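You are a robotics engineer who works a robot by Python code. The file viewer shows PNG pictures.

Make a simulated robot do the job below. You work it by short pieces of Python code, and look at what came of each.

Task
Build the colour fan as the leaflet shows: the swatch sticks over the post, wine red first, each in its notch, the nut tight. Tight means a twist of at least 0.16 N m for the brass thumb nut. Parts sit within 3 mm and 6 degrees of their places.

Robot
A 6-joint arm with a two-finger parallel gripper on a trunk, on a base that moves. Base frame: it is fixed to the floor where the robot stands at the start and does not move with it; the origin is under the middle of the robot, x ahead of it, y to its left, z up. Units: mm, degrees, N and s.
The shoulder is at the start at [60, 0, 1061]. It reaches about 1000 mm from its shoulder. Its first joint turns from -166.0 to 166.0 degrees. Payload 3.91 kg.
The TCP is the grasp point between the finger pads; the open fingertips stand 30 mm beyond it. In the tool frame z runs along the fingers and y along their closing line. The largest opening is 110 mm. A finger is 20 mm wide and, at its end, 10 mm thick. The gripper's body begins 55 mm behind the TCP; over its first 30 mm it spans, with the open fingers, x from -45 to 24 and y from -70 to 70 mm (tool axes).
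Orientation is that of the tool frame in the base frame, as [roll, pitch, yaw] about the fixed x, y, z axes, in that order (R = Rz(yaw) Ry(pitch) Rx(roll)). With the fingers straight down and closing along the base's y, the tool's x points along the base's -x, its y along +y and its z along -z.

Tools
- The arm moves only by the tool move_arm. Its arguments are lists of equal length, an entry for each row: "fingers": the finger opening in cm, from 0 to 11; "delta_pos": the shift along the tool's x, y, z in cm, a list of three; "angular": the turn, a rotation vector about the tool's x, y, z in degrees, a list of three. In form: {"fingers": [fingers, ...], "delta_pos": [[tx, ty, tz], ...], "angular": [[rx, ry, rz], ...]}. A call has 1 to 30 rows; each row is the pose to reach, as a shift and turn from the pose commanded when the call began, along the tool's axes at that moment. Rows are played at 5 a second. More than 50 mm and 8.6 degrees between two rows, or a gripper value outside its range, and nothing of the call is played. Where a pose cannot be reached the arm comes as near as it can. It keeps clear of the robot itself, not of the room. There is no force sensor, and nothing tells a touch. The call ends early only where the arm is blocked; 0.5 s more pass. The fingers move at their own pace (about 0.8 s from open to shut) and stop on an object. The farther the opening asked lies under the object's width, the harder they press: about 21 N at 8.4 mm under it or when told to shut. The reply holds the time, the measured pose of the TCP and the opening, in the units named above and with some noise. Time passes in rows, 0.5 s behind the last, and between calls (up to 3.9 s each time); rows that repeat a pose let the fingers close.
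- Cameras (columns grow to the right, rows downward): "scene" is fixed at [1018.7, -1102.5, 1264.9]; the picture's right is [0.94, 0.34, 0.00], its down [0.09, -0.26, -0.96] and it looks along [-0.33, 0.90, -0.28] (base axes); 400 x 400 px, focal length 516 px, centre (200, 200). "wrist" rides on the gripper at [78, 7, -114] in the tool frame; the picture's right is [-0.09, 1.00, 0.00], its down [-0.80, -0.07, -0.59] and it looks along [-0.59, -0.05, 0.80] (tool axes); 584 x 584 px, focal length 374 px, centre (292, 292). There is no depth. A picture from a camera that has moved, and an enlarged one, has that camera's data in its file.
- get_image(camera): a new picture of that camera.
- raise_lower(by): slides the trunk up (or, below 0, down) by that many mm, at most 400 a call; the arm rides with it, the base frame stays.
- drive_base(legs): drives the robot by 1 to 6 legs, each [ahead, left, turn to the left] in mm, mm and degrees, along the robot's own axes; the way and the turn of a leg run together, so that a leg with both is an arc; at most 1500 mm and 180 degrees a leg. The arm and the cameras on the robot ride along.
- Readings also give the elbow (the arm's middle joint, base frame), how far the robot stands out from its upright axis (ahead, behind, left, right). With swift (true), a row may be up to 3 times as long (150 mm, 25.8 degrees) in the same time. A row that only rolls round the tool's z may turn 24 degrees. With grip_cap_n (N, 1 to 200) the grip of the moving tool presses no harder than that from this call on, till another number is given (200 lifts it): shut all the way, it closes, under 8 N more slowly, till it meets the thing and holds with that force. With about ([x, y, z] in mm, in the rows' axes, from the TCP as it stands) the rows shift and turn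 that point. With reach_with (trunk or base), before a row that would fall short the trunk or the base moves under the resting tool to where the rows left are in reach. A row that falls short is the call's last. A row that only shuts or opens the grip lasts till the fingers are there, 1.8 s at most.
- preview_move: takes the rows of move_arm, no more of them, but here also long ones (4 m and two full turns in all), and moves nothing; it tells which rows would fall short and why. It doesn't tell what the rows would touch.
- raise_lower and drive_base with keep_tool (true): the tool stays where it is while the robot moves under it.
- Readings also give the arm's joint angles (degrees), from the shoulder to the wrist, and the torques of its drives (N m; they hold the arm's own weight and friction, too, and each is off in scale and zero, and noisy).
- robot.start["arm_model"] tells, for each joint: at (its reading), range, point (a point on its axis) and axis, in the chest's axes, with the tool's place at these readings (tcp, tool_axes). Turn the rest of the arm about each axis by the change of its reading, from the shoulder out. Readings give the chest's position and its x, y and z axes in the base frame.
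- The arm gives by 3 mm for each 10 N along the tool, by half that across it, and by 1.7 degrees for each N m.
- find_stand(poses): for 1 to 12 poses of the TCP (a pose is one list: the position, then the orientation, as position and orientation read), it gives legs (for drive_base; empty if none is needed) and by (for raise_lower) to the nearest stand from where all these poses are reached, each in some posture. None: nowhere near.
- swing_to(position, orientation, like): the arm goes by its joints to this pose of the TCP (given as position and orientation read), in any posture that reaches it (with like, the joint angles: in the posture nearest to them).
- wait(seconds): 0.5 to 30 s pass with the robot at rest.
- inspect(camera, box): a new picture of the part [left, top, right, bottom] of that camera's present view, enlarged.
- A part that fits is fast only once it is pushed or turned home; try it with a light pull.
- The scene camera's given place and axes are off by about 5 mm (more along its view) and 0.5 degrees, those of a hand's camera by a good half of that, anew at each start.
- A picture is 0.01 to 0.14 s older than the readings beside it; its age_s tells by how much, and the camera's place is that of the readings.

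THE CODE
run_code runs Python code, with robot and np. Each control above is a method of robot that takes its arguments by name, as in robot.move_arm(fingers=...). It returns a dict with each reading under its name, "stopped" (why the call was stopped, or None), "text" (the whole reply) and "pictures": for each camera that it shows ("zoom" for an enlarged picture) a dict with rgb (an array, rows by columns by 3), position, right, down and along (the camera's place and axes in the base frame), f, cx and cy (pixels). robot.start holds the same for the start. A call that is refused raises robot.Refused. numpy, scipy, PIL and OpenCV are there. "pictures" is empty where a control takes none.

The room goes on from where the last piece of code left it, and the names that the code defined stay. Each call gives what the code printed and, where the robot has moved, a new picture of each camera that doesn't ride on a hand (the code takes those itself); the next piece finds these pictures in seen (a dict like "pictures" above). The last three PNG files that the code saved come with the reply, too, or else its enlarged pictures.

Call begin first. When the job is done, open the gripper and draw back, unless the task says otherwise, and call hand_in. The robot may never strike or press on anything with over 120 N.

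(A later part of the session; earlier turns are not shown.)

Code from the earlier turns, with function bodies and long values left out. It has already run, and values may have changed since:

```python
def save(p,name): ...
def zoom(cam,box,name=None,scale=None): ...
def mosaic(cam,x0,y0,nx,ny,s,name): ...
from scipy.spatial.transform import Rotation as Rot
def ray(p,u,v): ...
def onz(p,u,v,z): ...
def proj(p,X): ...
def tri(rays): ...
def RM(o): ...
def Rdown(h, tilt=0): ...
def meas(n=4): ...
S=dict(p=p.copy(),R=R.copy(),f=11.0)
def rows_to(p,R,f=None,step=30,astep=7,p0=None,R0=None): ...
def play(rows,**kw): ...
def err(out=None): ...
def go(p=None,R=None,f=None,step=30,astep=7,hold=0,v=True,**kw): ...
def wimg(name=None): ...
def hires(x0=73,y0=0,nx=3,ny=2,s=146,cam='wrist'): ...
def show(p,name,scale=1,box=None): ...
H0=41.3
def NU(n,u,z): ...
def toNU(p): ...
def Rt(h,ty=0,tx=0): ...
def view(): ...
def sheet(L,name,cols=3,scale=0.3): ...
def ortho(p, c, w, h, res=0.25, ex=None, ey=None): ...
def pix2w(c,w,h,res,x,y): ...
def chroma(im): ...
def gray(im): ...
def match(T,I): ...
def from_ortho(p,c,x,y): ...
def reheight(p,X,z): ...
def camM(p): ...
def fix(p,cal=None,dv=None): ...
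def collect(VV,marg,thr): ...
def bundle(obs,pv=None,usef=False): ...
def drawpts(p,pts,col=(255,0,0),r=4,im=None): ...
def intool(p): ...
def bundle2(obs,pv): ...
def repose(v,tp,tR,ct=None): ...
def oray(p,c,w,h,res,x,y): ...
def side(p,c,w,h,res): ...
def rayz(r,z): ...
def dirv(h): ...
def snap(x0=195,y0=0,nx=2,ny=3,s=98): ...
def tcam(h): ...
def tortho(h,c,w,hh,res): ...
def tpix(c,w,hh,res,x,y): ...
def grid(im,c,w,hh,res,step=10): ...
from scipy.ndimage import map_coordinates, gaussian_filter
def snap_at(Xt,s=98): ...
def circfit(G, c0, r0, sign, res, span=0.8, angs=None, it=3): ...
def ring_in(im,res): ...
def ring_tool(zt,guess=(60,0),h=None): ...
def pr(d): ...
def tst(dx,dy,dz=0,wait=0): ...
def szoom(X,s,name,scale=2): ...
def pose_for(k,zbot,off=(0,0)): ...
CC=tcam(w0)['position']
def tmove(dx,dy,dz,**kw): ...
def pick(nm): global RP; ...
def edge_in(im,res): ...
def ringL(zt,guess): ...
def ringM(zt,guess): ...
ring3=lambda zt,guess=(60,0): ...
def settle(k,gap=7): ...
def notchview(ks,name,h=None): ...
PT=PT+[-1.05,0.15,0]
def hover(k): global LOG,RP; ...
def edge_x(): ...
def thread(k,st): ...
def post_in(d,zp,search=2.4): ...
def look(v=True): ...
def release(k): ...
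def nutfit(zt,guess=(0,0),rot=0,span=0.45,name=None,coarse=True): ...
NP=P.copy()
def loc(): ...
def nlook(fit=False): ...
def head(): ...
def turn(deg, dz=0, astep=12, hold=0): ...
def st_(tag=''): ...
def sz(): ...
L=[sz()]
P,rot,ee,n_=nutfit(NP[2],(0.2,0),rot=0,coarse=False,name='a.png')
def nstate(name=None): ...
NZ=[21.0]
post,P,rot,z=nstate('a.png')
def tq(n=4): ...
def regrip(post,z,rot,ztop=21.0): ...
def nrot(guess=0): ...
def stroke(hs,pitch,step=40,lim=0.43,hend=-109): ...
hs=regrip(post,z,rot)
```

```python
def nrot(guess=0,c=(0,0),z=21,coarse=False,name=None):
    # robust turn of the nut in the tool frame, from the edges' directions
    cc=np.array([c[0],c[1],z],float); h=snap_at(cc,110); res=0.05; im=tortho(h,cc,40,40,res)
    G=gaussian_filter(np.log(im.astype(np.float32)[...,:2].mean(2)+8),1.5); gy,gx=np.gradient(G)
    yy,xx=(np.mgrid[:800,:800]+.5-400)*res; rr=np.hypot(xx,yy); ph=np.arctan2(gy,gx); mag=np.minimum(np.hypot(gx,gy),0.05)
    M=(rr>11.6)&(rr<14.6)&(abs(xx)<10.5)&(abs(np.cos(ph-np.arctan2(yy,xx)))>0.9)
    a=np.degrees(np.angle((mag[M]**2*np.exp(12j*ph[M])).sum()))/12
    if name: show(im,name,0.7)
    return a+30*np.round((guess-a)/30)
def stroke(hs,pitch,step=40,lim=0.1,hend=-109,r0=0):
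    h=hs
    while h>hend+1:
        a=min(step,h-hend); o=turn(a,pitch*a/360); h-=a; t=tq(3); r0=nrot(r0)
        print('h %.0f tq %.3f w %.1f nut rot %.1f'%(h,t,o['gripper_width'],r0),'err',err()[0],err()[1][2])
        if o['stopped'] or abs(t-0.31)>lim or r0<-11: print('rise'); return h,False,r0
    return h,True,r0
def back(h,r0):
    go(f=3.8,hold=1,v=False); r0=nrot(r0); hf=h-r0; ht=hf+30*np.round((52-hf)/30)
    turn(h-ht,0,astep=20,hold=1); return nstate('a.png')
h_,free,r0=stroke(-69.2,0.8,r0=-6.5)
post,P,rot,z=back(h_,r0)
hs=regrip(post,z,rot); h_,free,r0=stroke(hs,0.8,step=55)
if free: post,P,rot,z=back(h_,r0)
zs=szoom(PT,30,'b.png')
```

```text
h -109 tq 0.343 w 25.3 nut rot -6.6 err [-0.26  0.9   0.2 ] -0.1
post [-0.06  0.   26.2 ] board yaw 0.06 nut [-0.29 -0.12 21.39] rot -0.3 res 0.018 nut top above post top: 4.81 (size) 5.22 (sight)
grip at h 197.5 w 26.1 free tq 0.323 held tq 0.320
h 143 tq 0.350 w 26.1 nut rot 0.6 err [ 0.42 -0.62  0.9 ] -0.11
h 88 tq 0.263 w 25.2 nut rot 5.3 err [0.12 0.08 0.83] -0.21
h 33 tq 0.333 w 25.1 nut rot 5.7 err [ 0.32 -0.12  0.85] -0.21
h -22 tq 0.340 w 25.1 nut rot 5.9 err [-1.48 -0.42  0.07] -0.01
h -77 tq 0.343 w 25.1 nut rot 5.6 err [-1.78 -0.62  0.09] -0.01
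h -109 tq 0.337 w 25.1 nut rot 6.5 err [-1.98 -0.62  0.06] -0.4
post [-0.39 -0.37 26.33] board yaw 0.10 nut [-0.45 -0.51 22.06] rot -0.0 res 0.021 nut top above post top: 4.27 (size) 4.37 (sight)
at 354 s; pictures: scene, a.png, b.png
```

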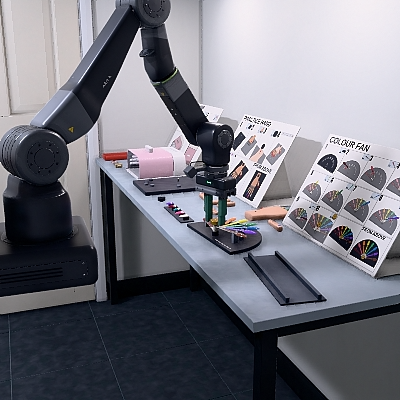

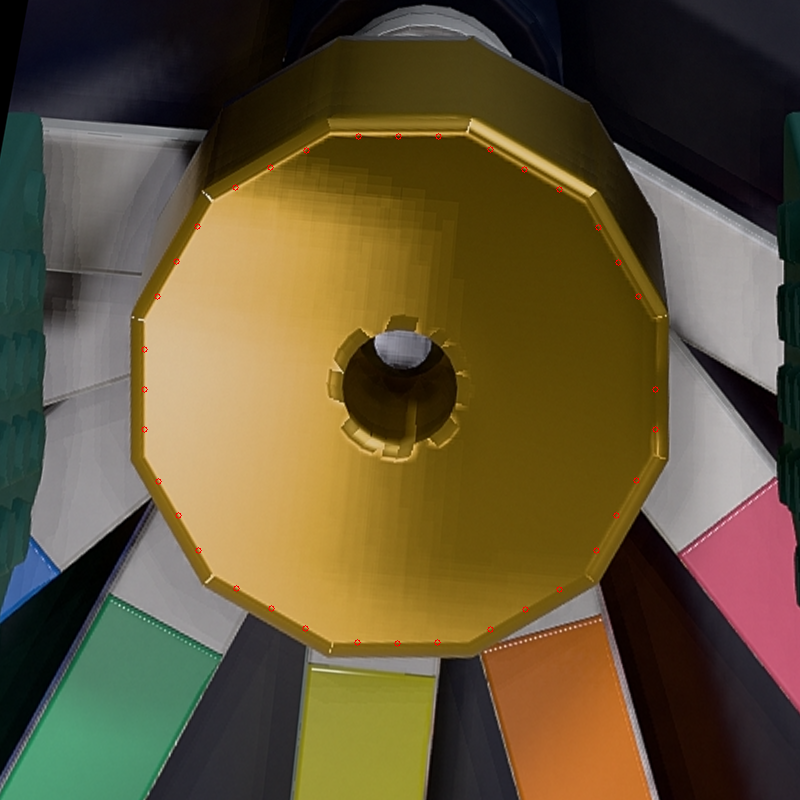

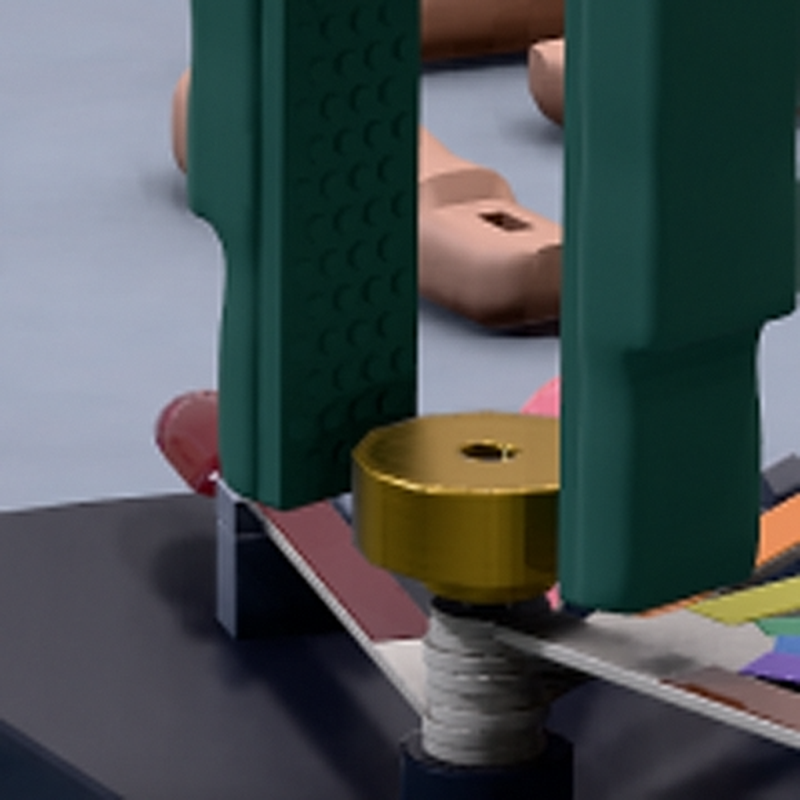

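```python
for c_ in range(2):
    hs=regrip(post,z,rot); h_,free,r0=stroke(hs,0.8,step=45 if c_==0 else 30)
    if not free: break
    post,P,rot,z=back(h_,r0)
zs=szoom(PT,30,'b.png')
```

```text
grip at h 214.3 w 26.1 free tq 0.335 held tq 0.293
h 169 tq 0.260 w 25.3 nut rot -6.1 err [ 0.57 -0.32 -0.17] 0.0
h 124 tq 0.323 w 25.3 nut rot -6.8 err [-2.23 -1.02 -0.17] 0.0
h 79 tq 0.293 w 25.3 nut rot -7.2 err [-1.43 -0.72  1.13] -0.1
h 34 tq 0.357 w 25.3 nut rot -6.8 err [-2.43 -0.52  0.63] -0.1
h -11 tq 0.317 w 25.3 nut rot -6.8 err [-1.53 -0.02 -0.87] 0.1
h -56 tq 0.320 w 25.1 nut rot -7.6 err [-1.03  0.48 -0.87] -0.1
h -101 tq 0.310 w 25.4 nut rot -6.9 err [-1.33  0.38  0.13] -0.3
h -109 tq 0.333 w 25.5 nut rot -7.0 err [-1.23  0.28  0.15] 0.0
post [ 0.52 -0.07 24.41] board yaw 0.33 nut [ 0.34 -0.21 20.98] rot 0.1 res 0.016 nut top above post top: 3.43 (size) 3.76 (sight)
grip at h 197.9 w 26.1 free tq 0.300 held tq 0.280
h 168 tq 0.253 w 25.3 nut rot 5.7 err [-1.19  0.2  -0.74] -0.08
h 138 tq 0.317 w 25.2 nut rot 5.8 err [-1.19  0.2  -0.77] -0.08
h 108 tq 0.277 w 25.2 nut rot 5.3 err [-1.19  0.2  -0.7 ] 0.02
h 78 tq 0.317 w 25.2 nut rot 5.5 err [-1.29  0.2  -0.74] 0.02
h 48 tq 0.330 w 25.2 nut rot 5.9 err [-1.29  0.2  -0.77] 0.12
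h 18 tq 0.297 w 25.2 nut rot 6.0 err [-1.19  0.3  -0.8 ] 0.12
h -12 tq 0.353 w 25.2 nut rot 6.1 err [-1.19  0.2  -0.74] -0.18
h -42 tq 0.327 w 25.2 nut rot 6.0 err [-1.19  0.2  -0.77] -0.18
h -72 tq 0.303 w 25.2 nut rot 5.6 err [-1.29  0.4   0.7 ] -0.08
h -102 tq 0.427 w 25.2 nut rot 6.2 err [-1.29  0.4   0.66] 0.22
rise
at 405 s; pictures: scene, a.png, b.png
```

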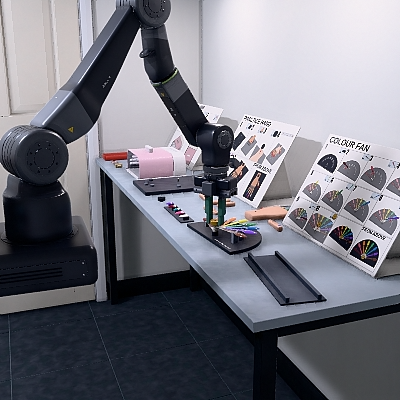

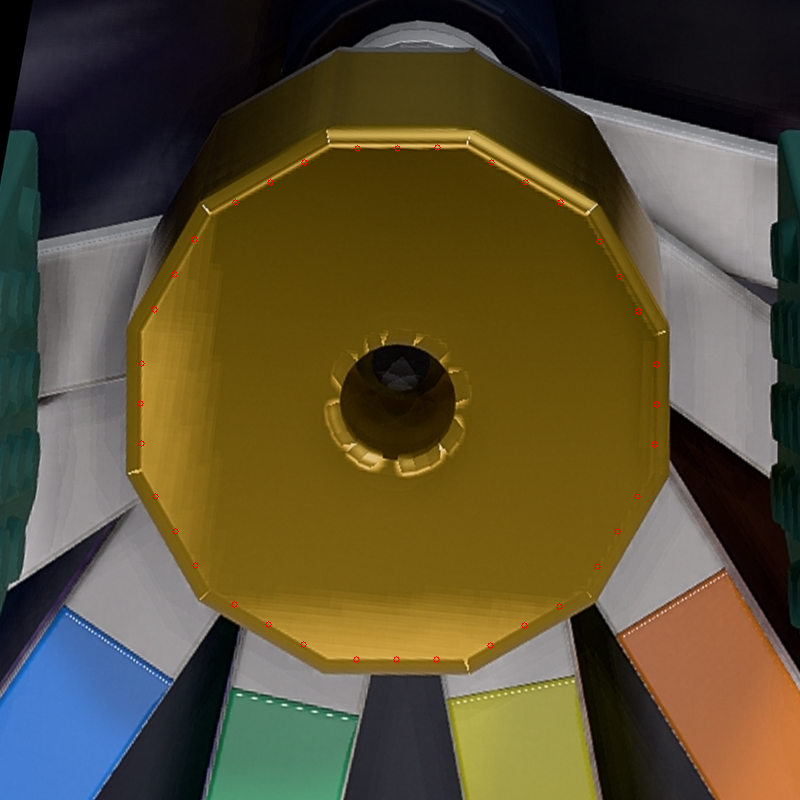

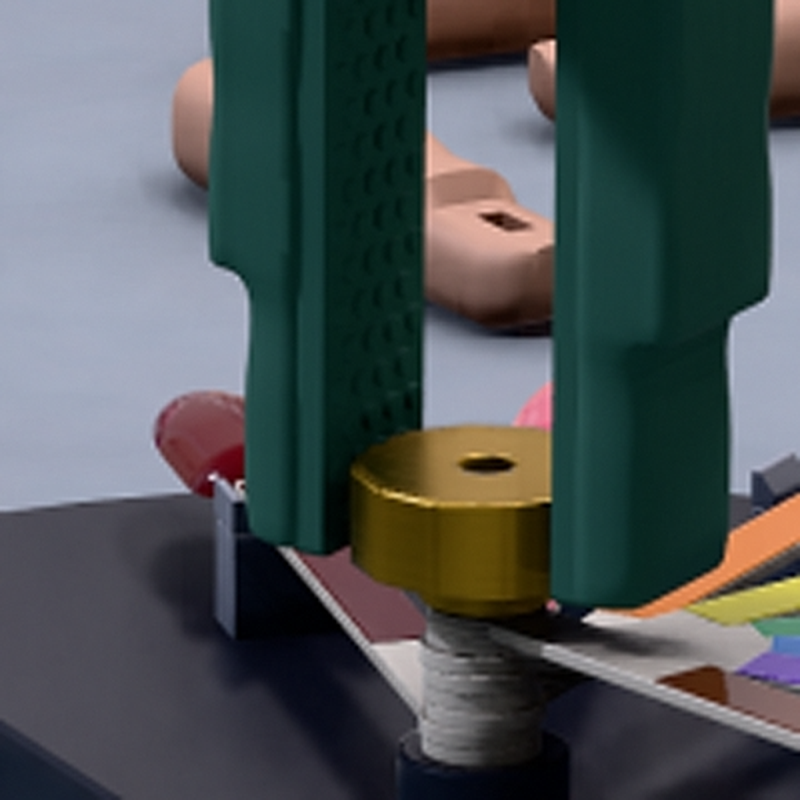

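```python
def tqs(n=12):
    v=np.array([robot.wait(seconds=0.5)['joint torques'][6] for i in range(n)]); return v
v=tqs(16); print(v,v.mean(),v.std())
def board_pic(): return zoom('scene',[185,210,265,270])
B0=board_pic(); show(B0,'b.png',2)
```

```text
[0.42 0.43 0.36 0.4  0.4  0.35 0.38 0.39 0.4  0.39 0.38 0.45 0.42 0.38
 0.41 0.41] 0.39812500000000006 0.02480391854123054
at 414 s; pictures: scene, b.png
```

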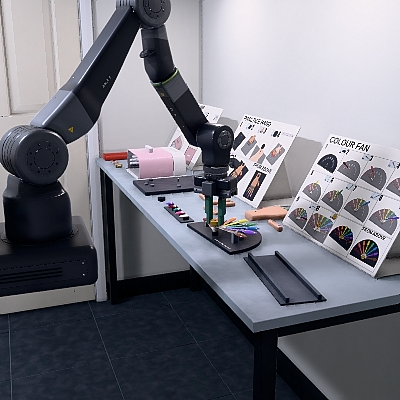

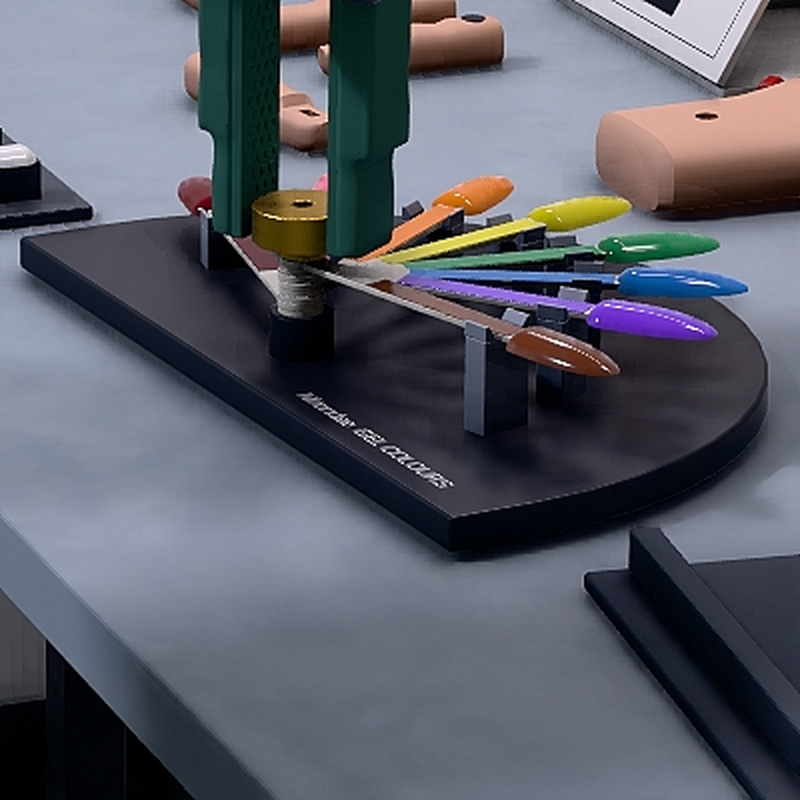

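```python
post,P,rot,z=back(h_,r0)
tmove(post[0]*.5,post[1]*.5,(z-20.5))
h=head()-rot; hs=h+30*np.floor((85-h)/30); turn(head()-hs,0,hold=1)
v=tqs(16); T0=v.mean(); print('free',T0.round(3),v.std().round(3),'h',head())
go(f=0,hold=1,v=False); r0=nrot(0); print('held',tqs(8).mean().round(3),'rot',round(r0,1),S['last']['gripper_width'])
def tstep(a,dz=0):
    global r0
    o=turn(a,dz,astep=3); v=tqs(10); r0=nrot(r0)
    try: post,x,n_,r_=loc(); by=x[3]
    except AssertionError: by=np.nan
    print('h %.1f twist %.3f (+-%.3f) nut in grip %.1f nut heading %.1f board yaw %.2f w %.1f'%(head(),v.mean()-T0,v.std()/3,r0,head()-r0,by,o['gripper_width']),err()[0]); return v.mean()-T0,by
for i in range(8):
    t,by=tstep(5)
    if t>0.19 or abs(by)>2 or r0<-11: break
show(board_pic(),'b.png',2)
```

```text
post [ 1.480e+00 -2.000e-02  2.383e+01] board yaw 0.27 nut [ 1.22 -0.09 21.24] rot 0.4 res 0.019 nut top above post top: 2.60 (size) 3.07 (sight)
free 0.309 0.017 h 71.38369624445014
held 0.326 rot -0.9 26.3
h 66.4 twist 0.152 (+-0.009) nut in grip -0.9 nut heading 67.3 board yaw 0.33 w 26.3 [-0.54  0.4   0.12]
h 61.4 twist 0.235 (+-0.005) nut in grip -1.0 nut heading 62.4 board yaw 0.29 w 26.3 [-0.44  0.4   0.02]
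at 443 s; pictures: scene, a.png, b.png
```

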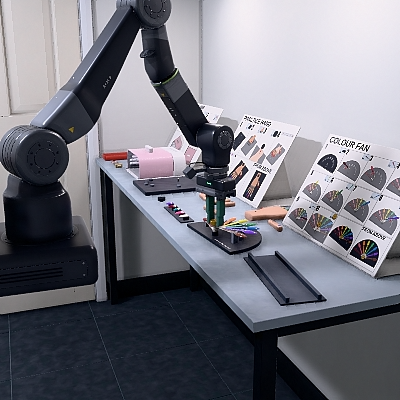

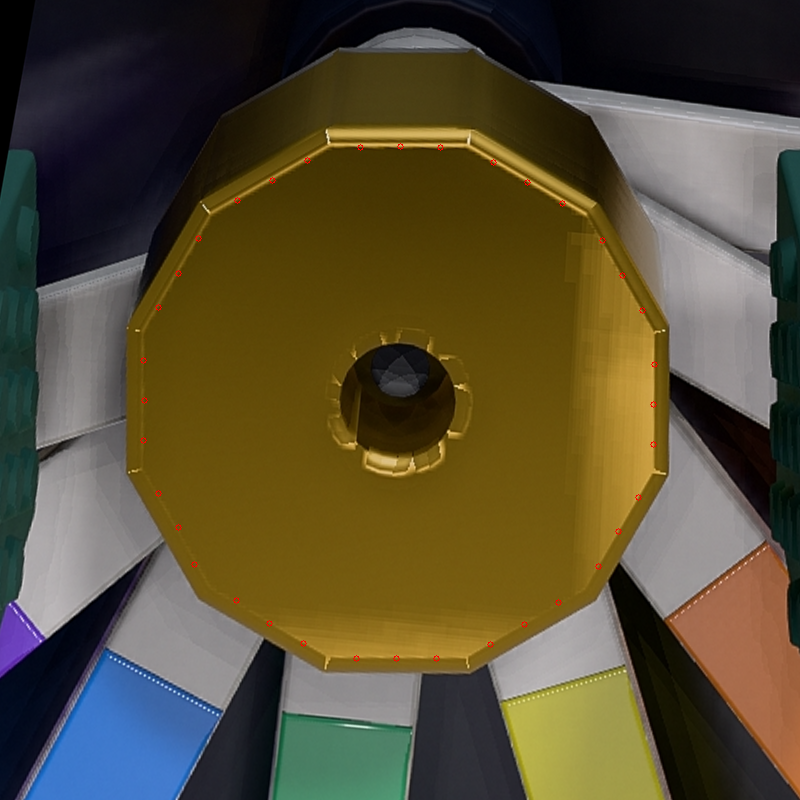

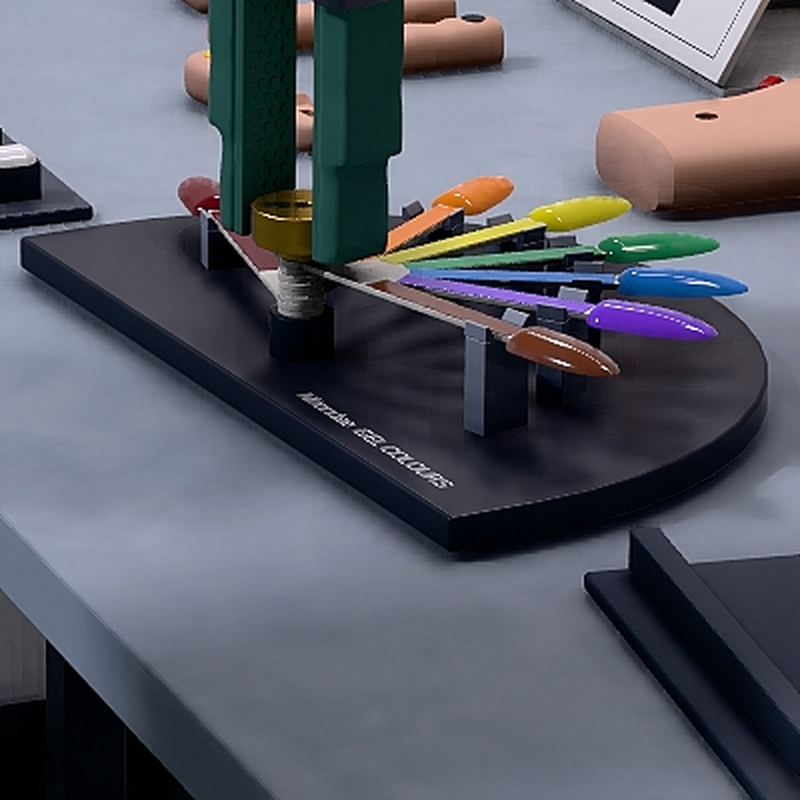

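```python
go(f=3.8,hold=1,v=False)
print('free again',tqs(12).mean().round(3),'T0',T0.round(3))
post,P,rot,z=nstate(); print('nut heading',head()-rot)
tmove(0,0,-15,step=5); go([S['p'][0],S['p'][1],935],step=15,v=False)
go(NU(600,-266,945),Rt(47),f=11,hold=2)
h=hires(0,0,3,2,194)
show(ortho(fix(h),np.r_[PT[:2],811]+50*dirv(47),280,170,0.2,dirv(47-90),-dirv(47)),'c.png')
notchview(range(8),'a.png')
zs=zoom('scene',[200,205,262,267],'b.png',2.4)
```

```text
free again 0.308 T0 0.309
post [-0.35  0.62 23.89] board yaw 0.27 nut [-0.45  0.46 21.08] rot -0.8 res 0.022 nut top above post top: 2.80 (size) 2.99 (sight)
nut heading 62.21388740542977
at [625.0, 194.8, 942.8] [-180.0, -0.2, -133.1] err [-1.32 -1.36 -2.2 ] [-0.15  0.14 -0.1 ] 110.0 t 453.8
at 454 s; pictures: scene, c.png, a.png, b.png
```

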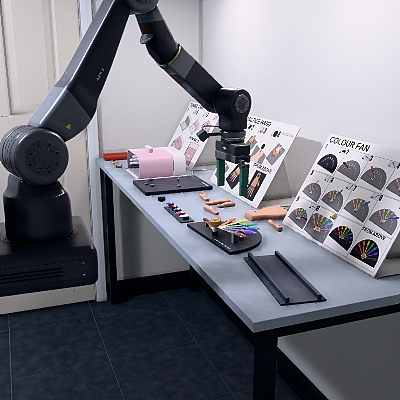

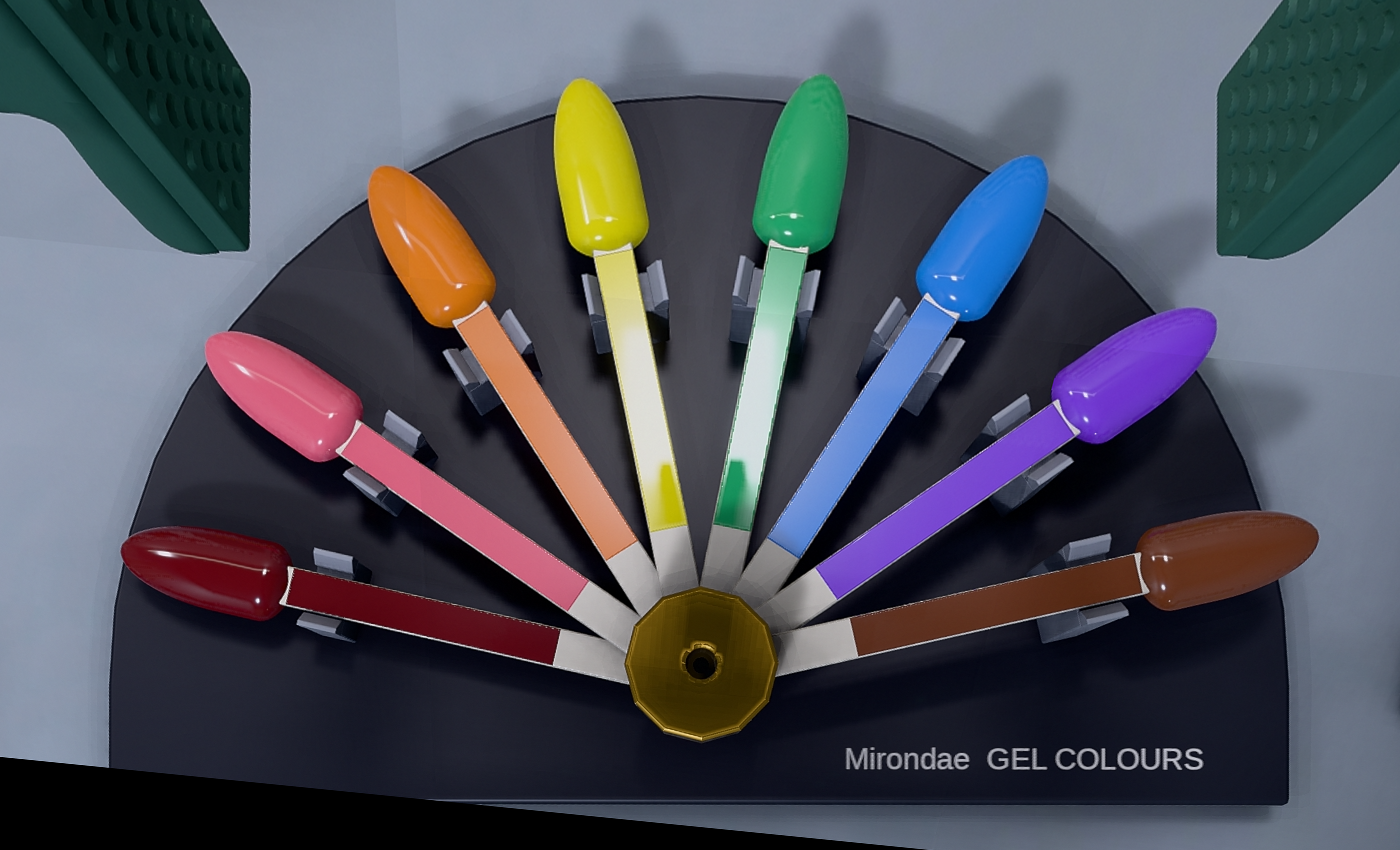

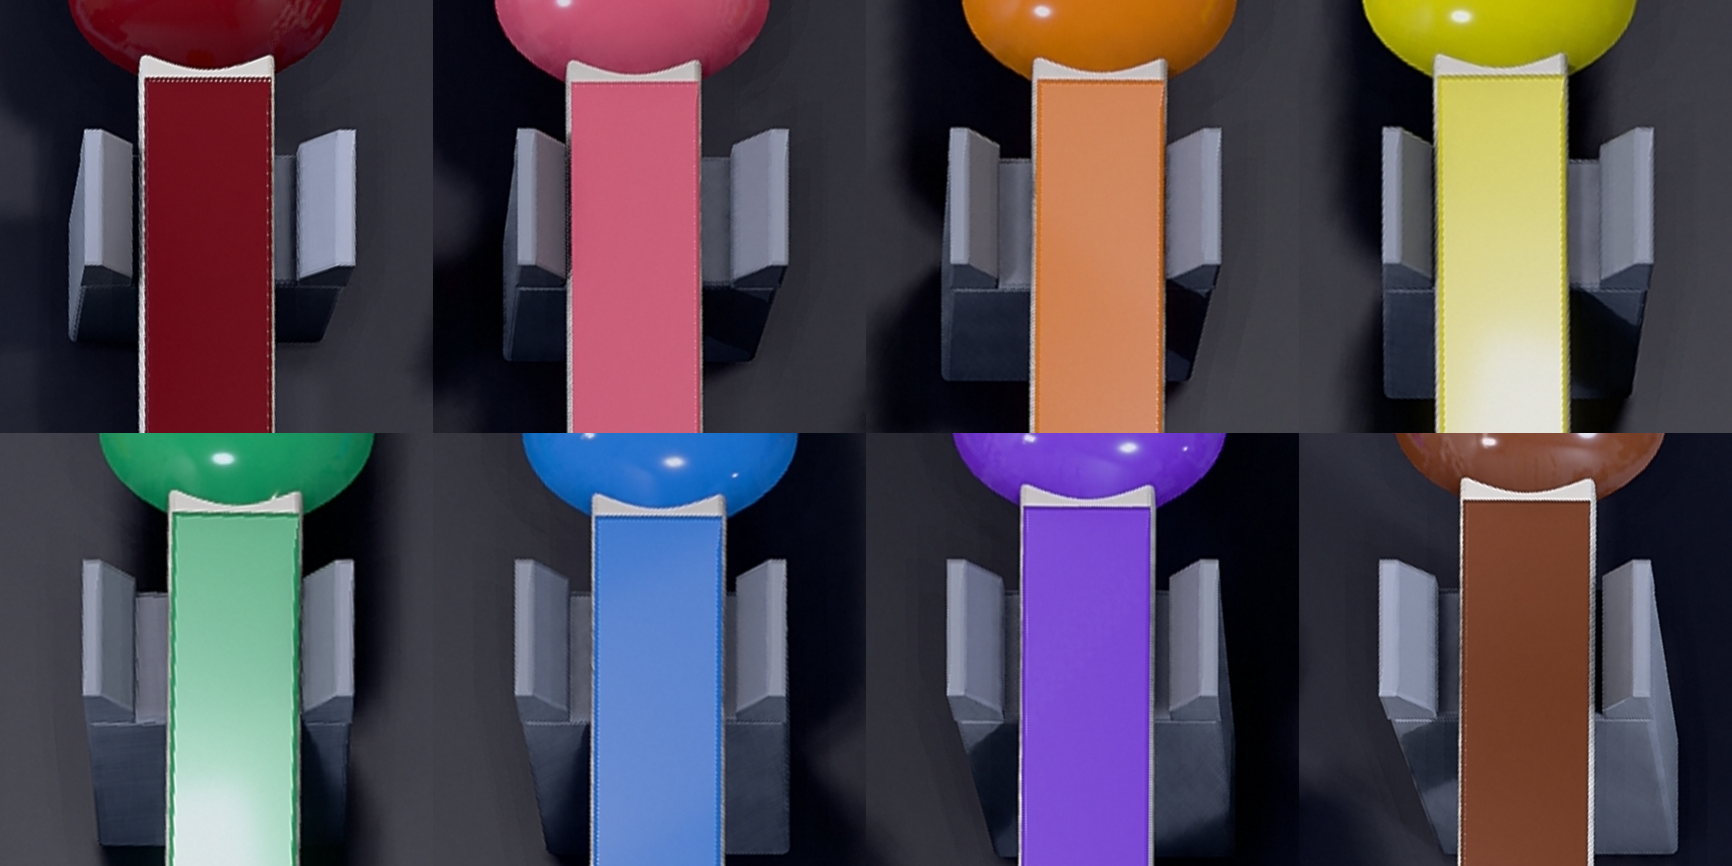

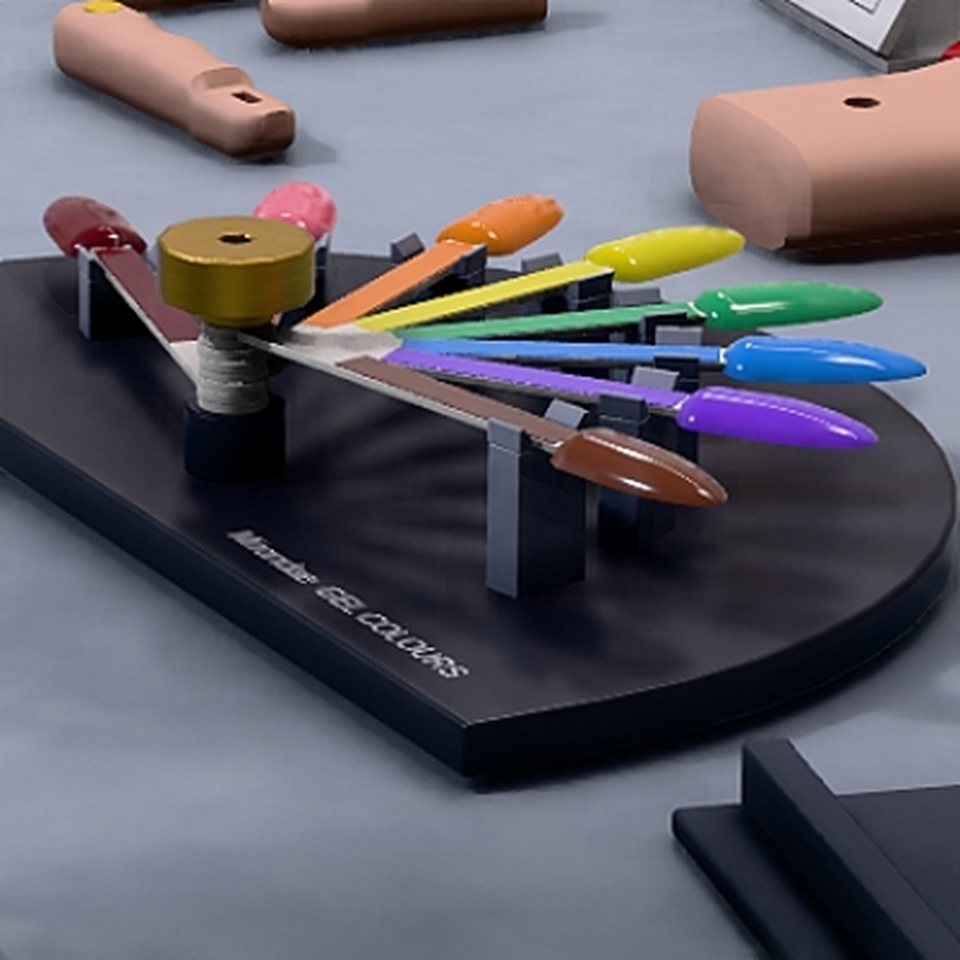

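```python
go(NU(470,-400,1060),Rt(H0),f=11,hold=1)
robot.wait(seconds=2)
now=robot.get_image(camera='scene')['pictures']['scene']
st0=robot.start['pictures']['scene']['rgb']
show(np.hstack([st0[90:340,90:400],now['rgb'][90:340,90:400]]),'a.png',2.5)
zs=zoom('scene',[322,215,392,285],'b.png',2)
```

```text
at [615.4, 10.4, 1058.4] [-180.0, 0.0, -138.5] err [-1.69  0.7  -1.6 ] [-0.  -0.   0.2] 110.0 t 456.5
at 459 s; pictures: scene, a.png, b.png
```

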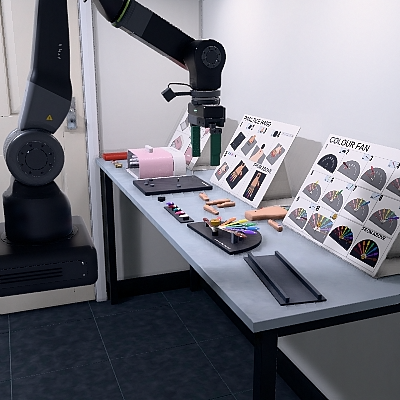

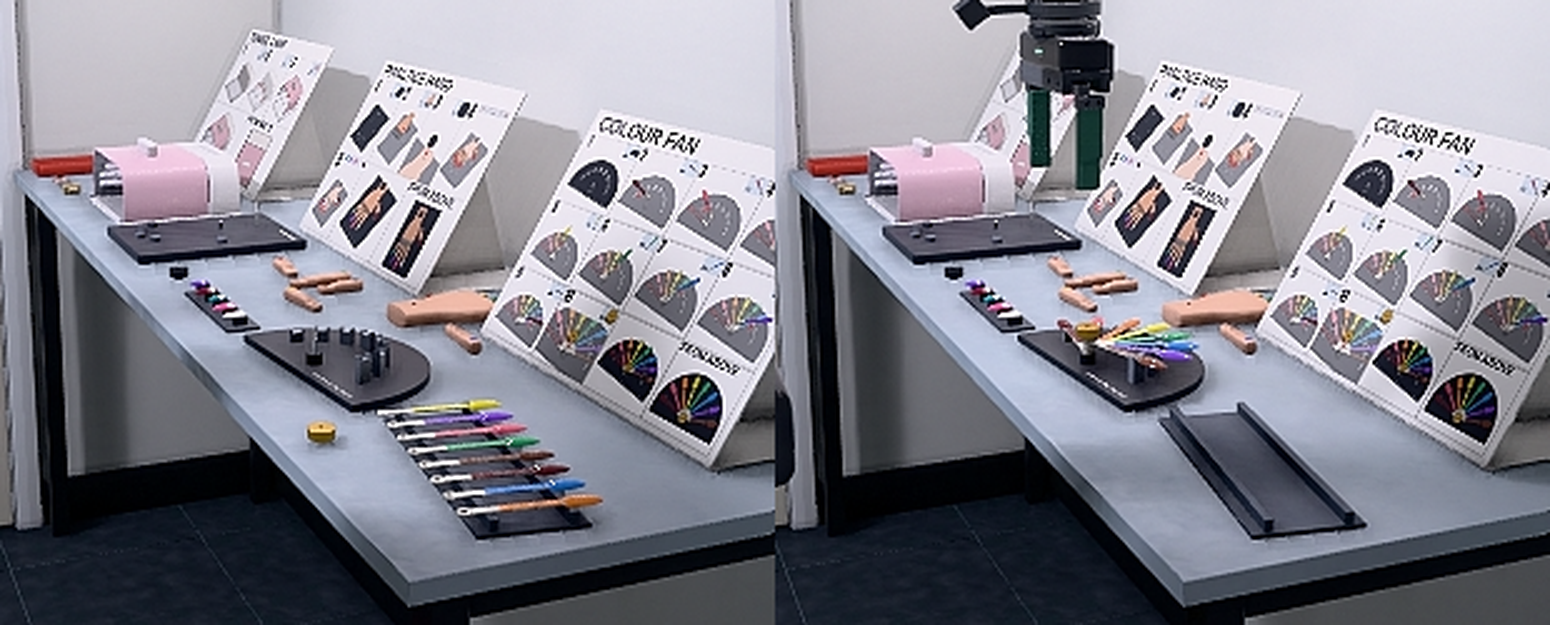

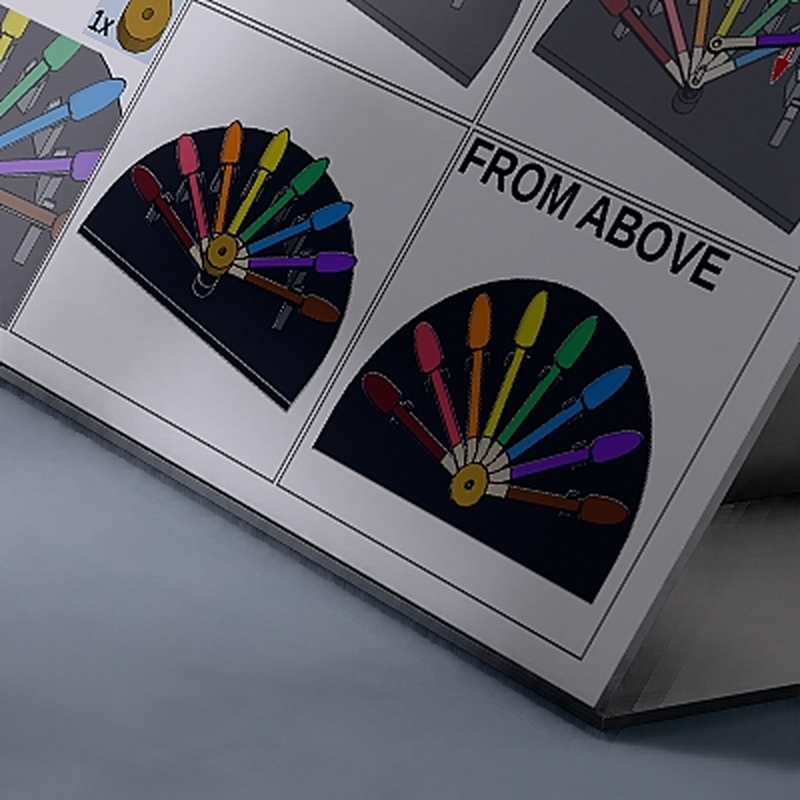

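Request:
hand_in()

```text
Handed in.
```

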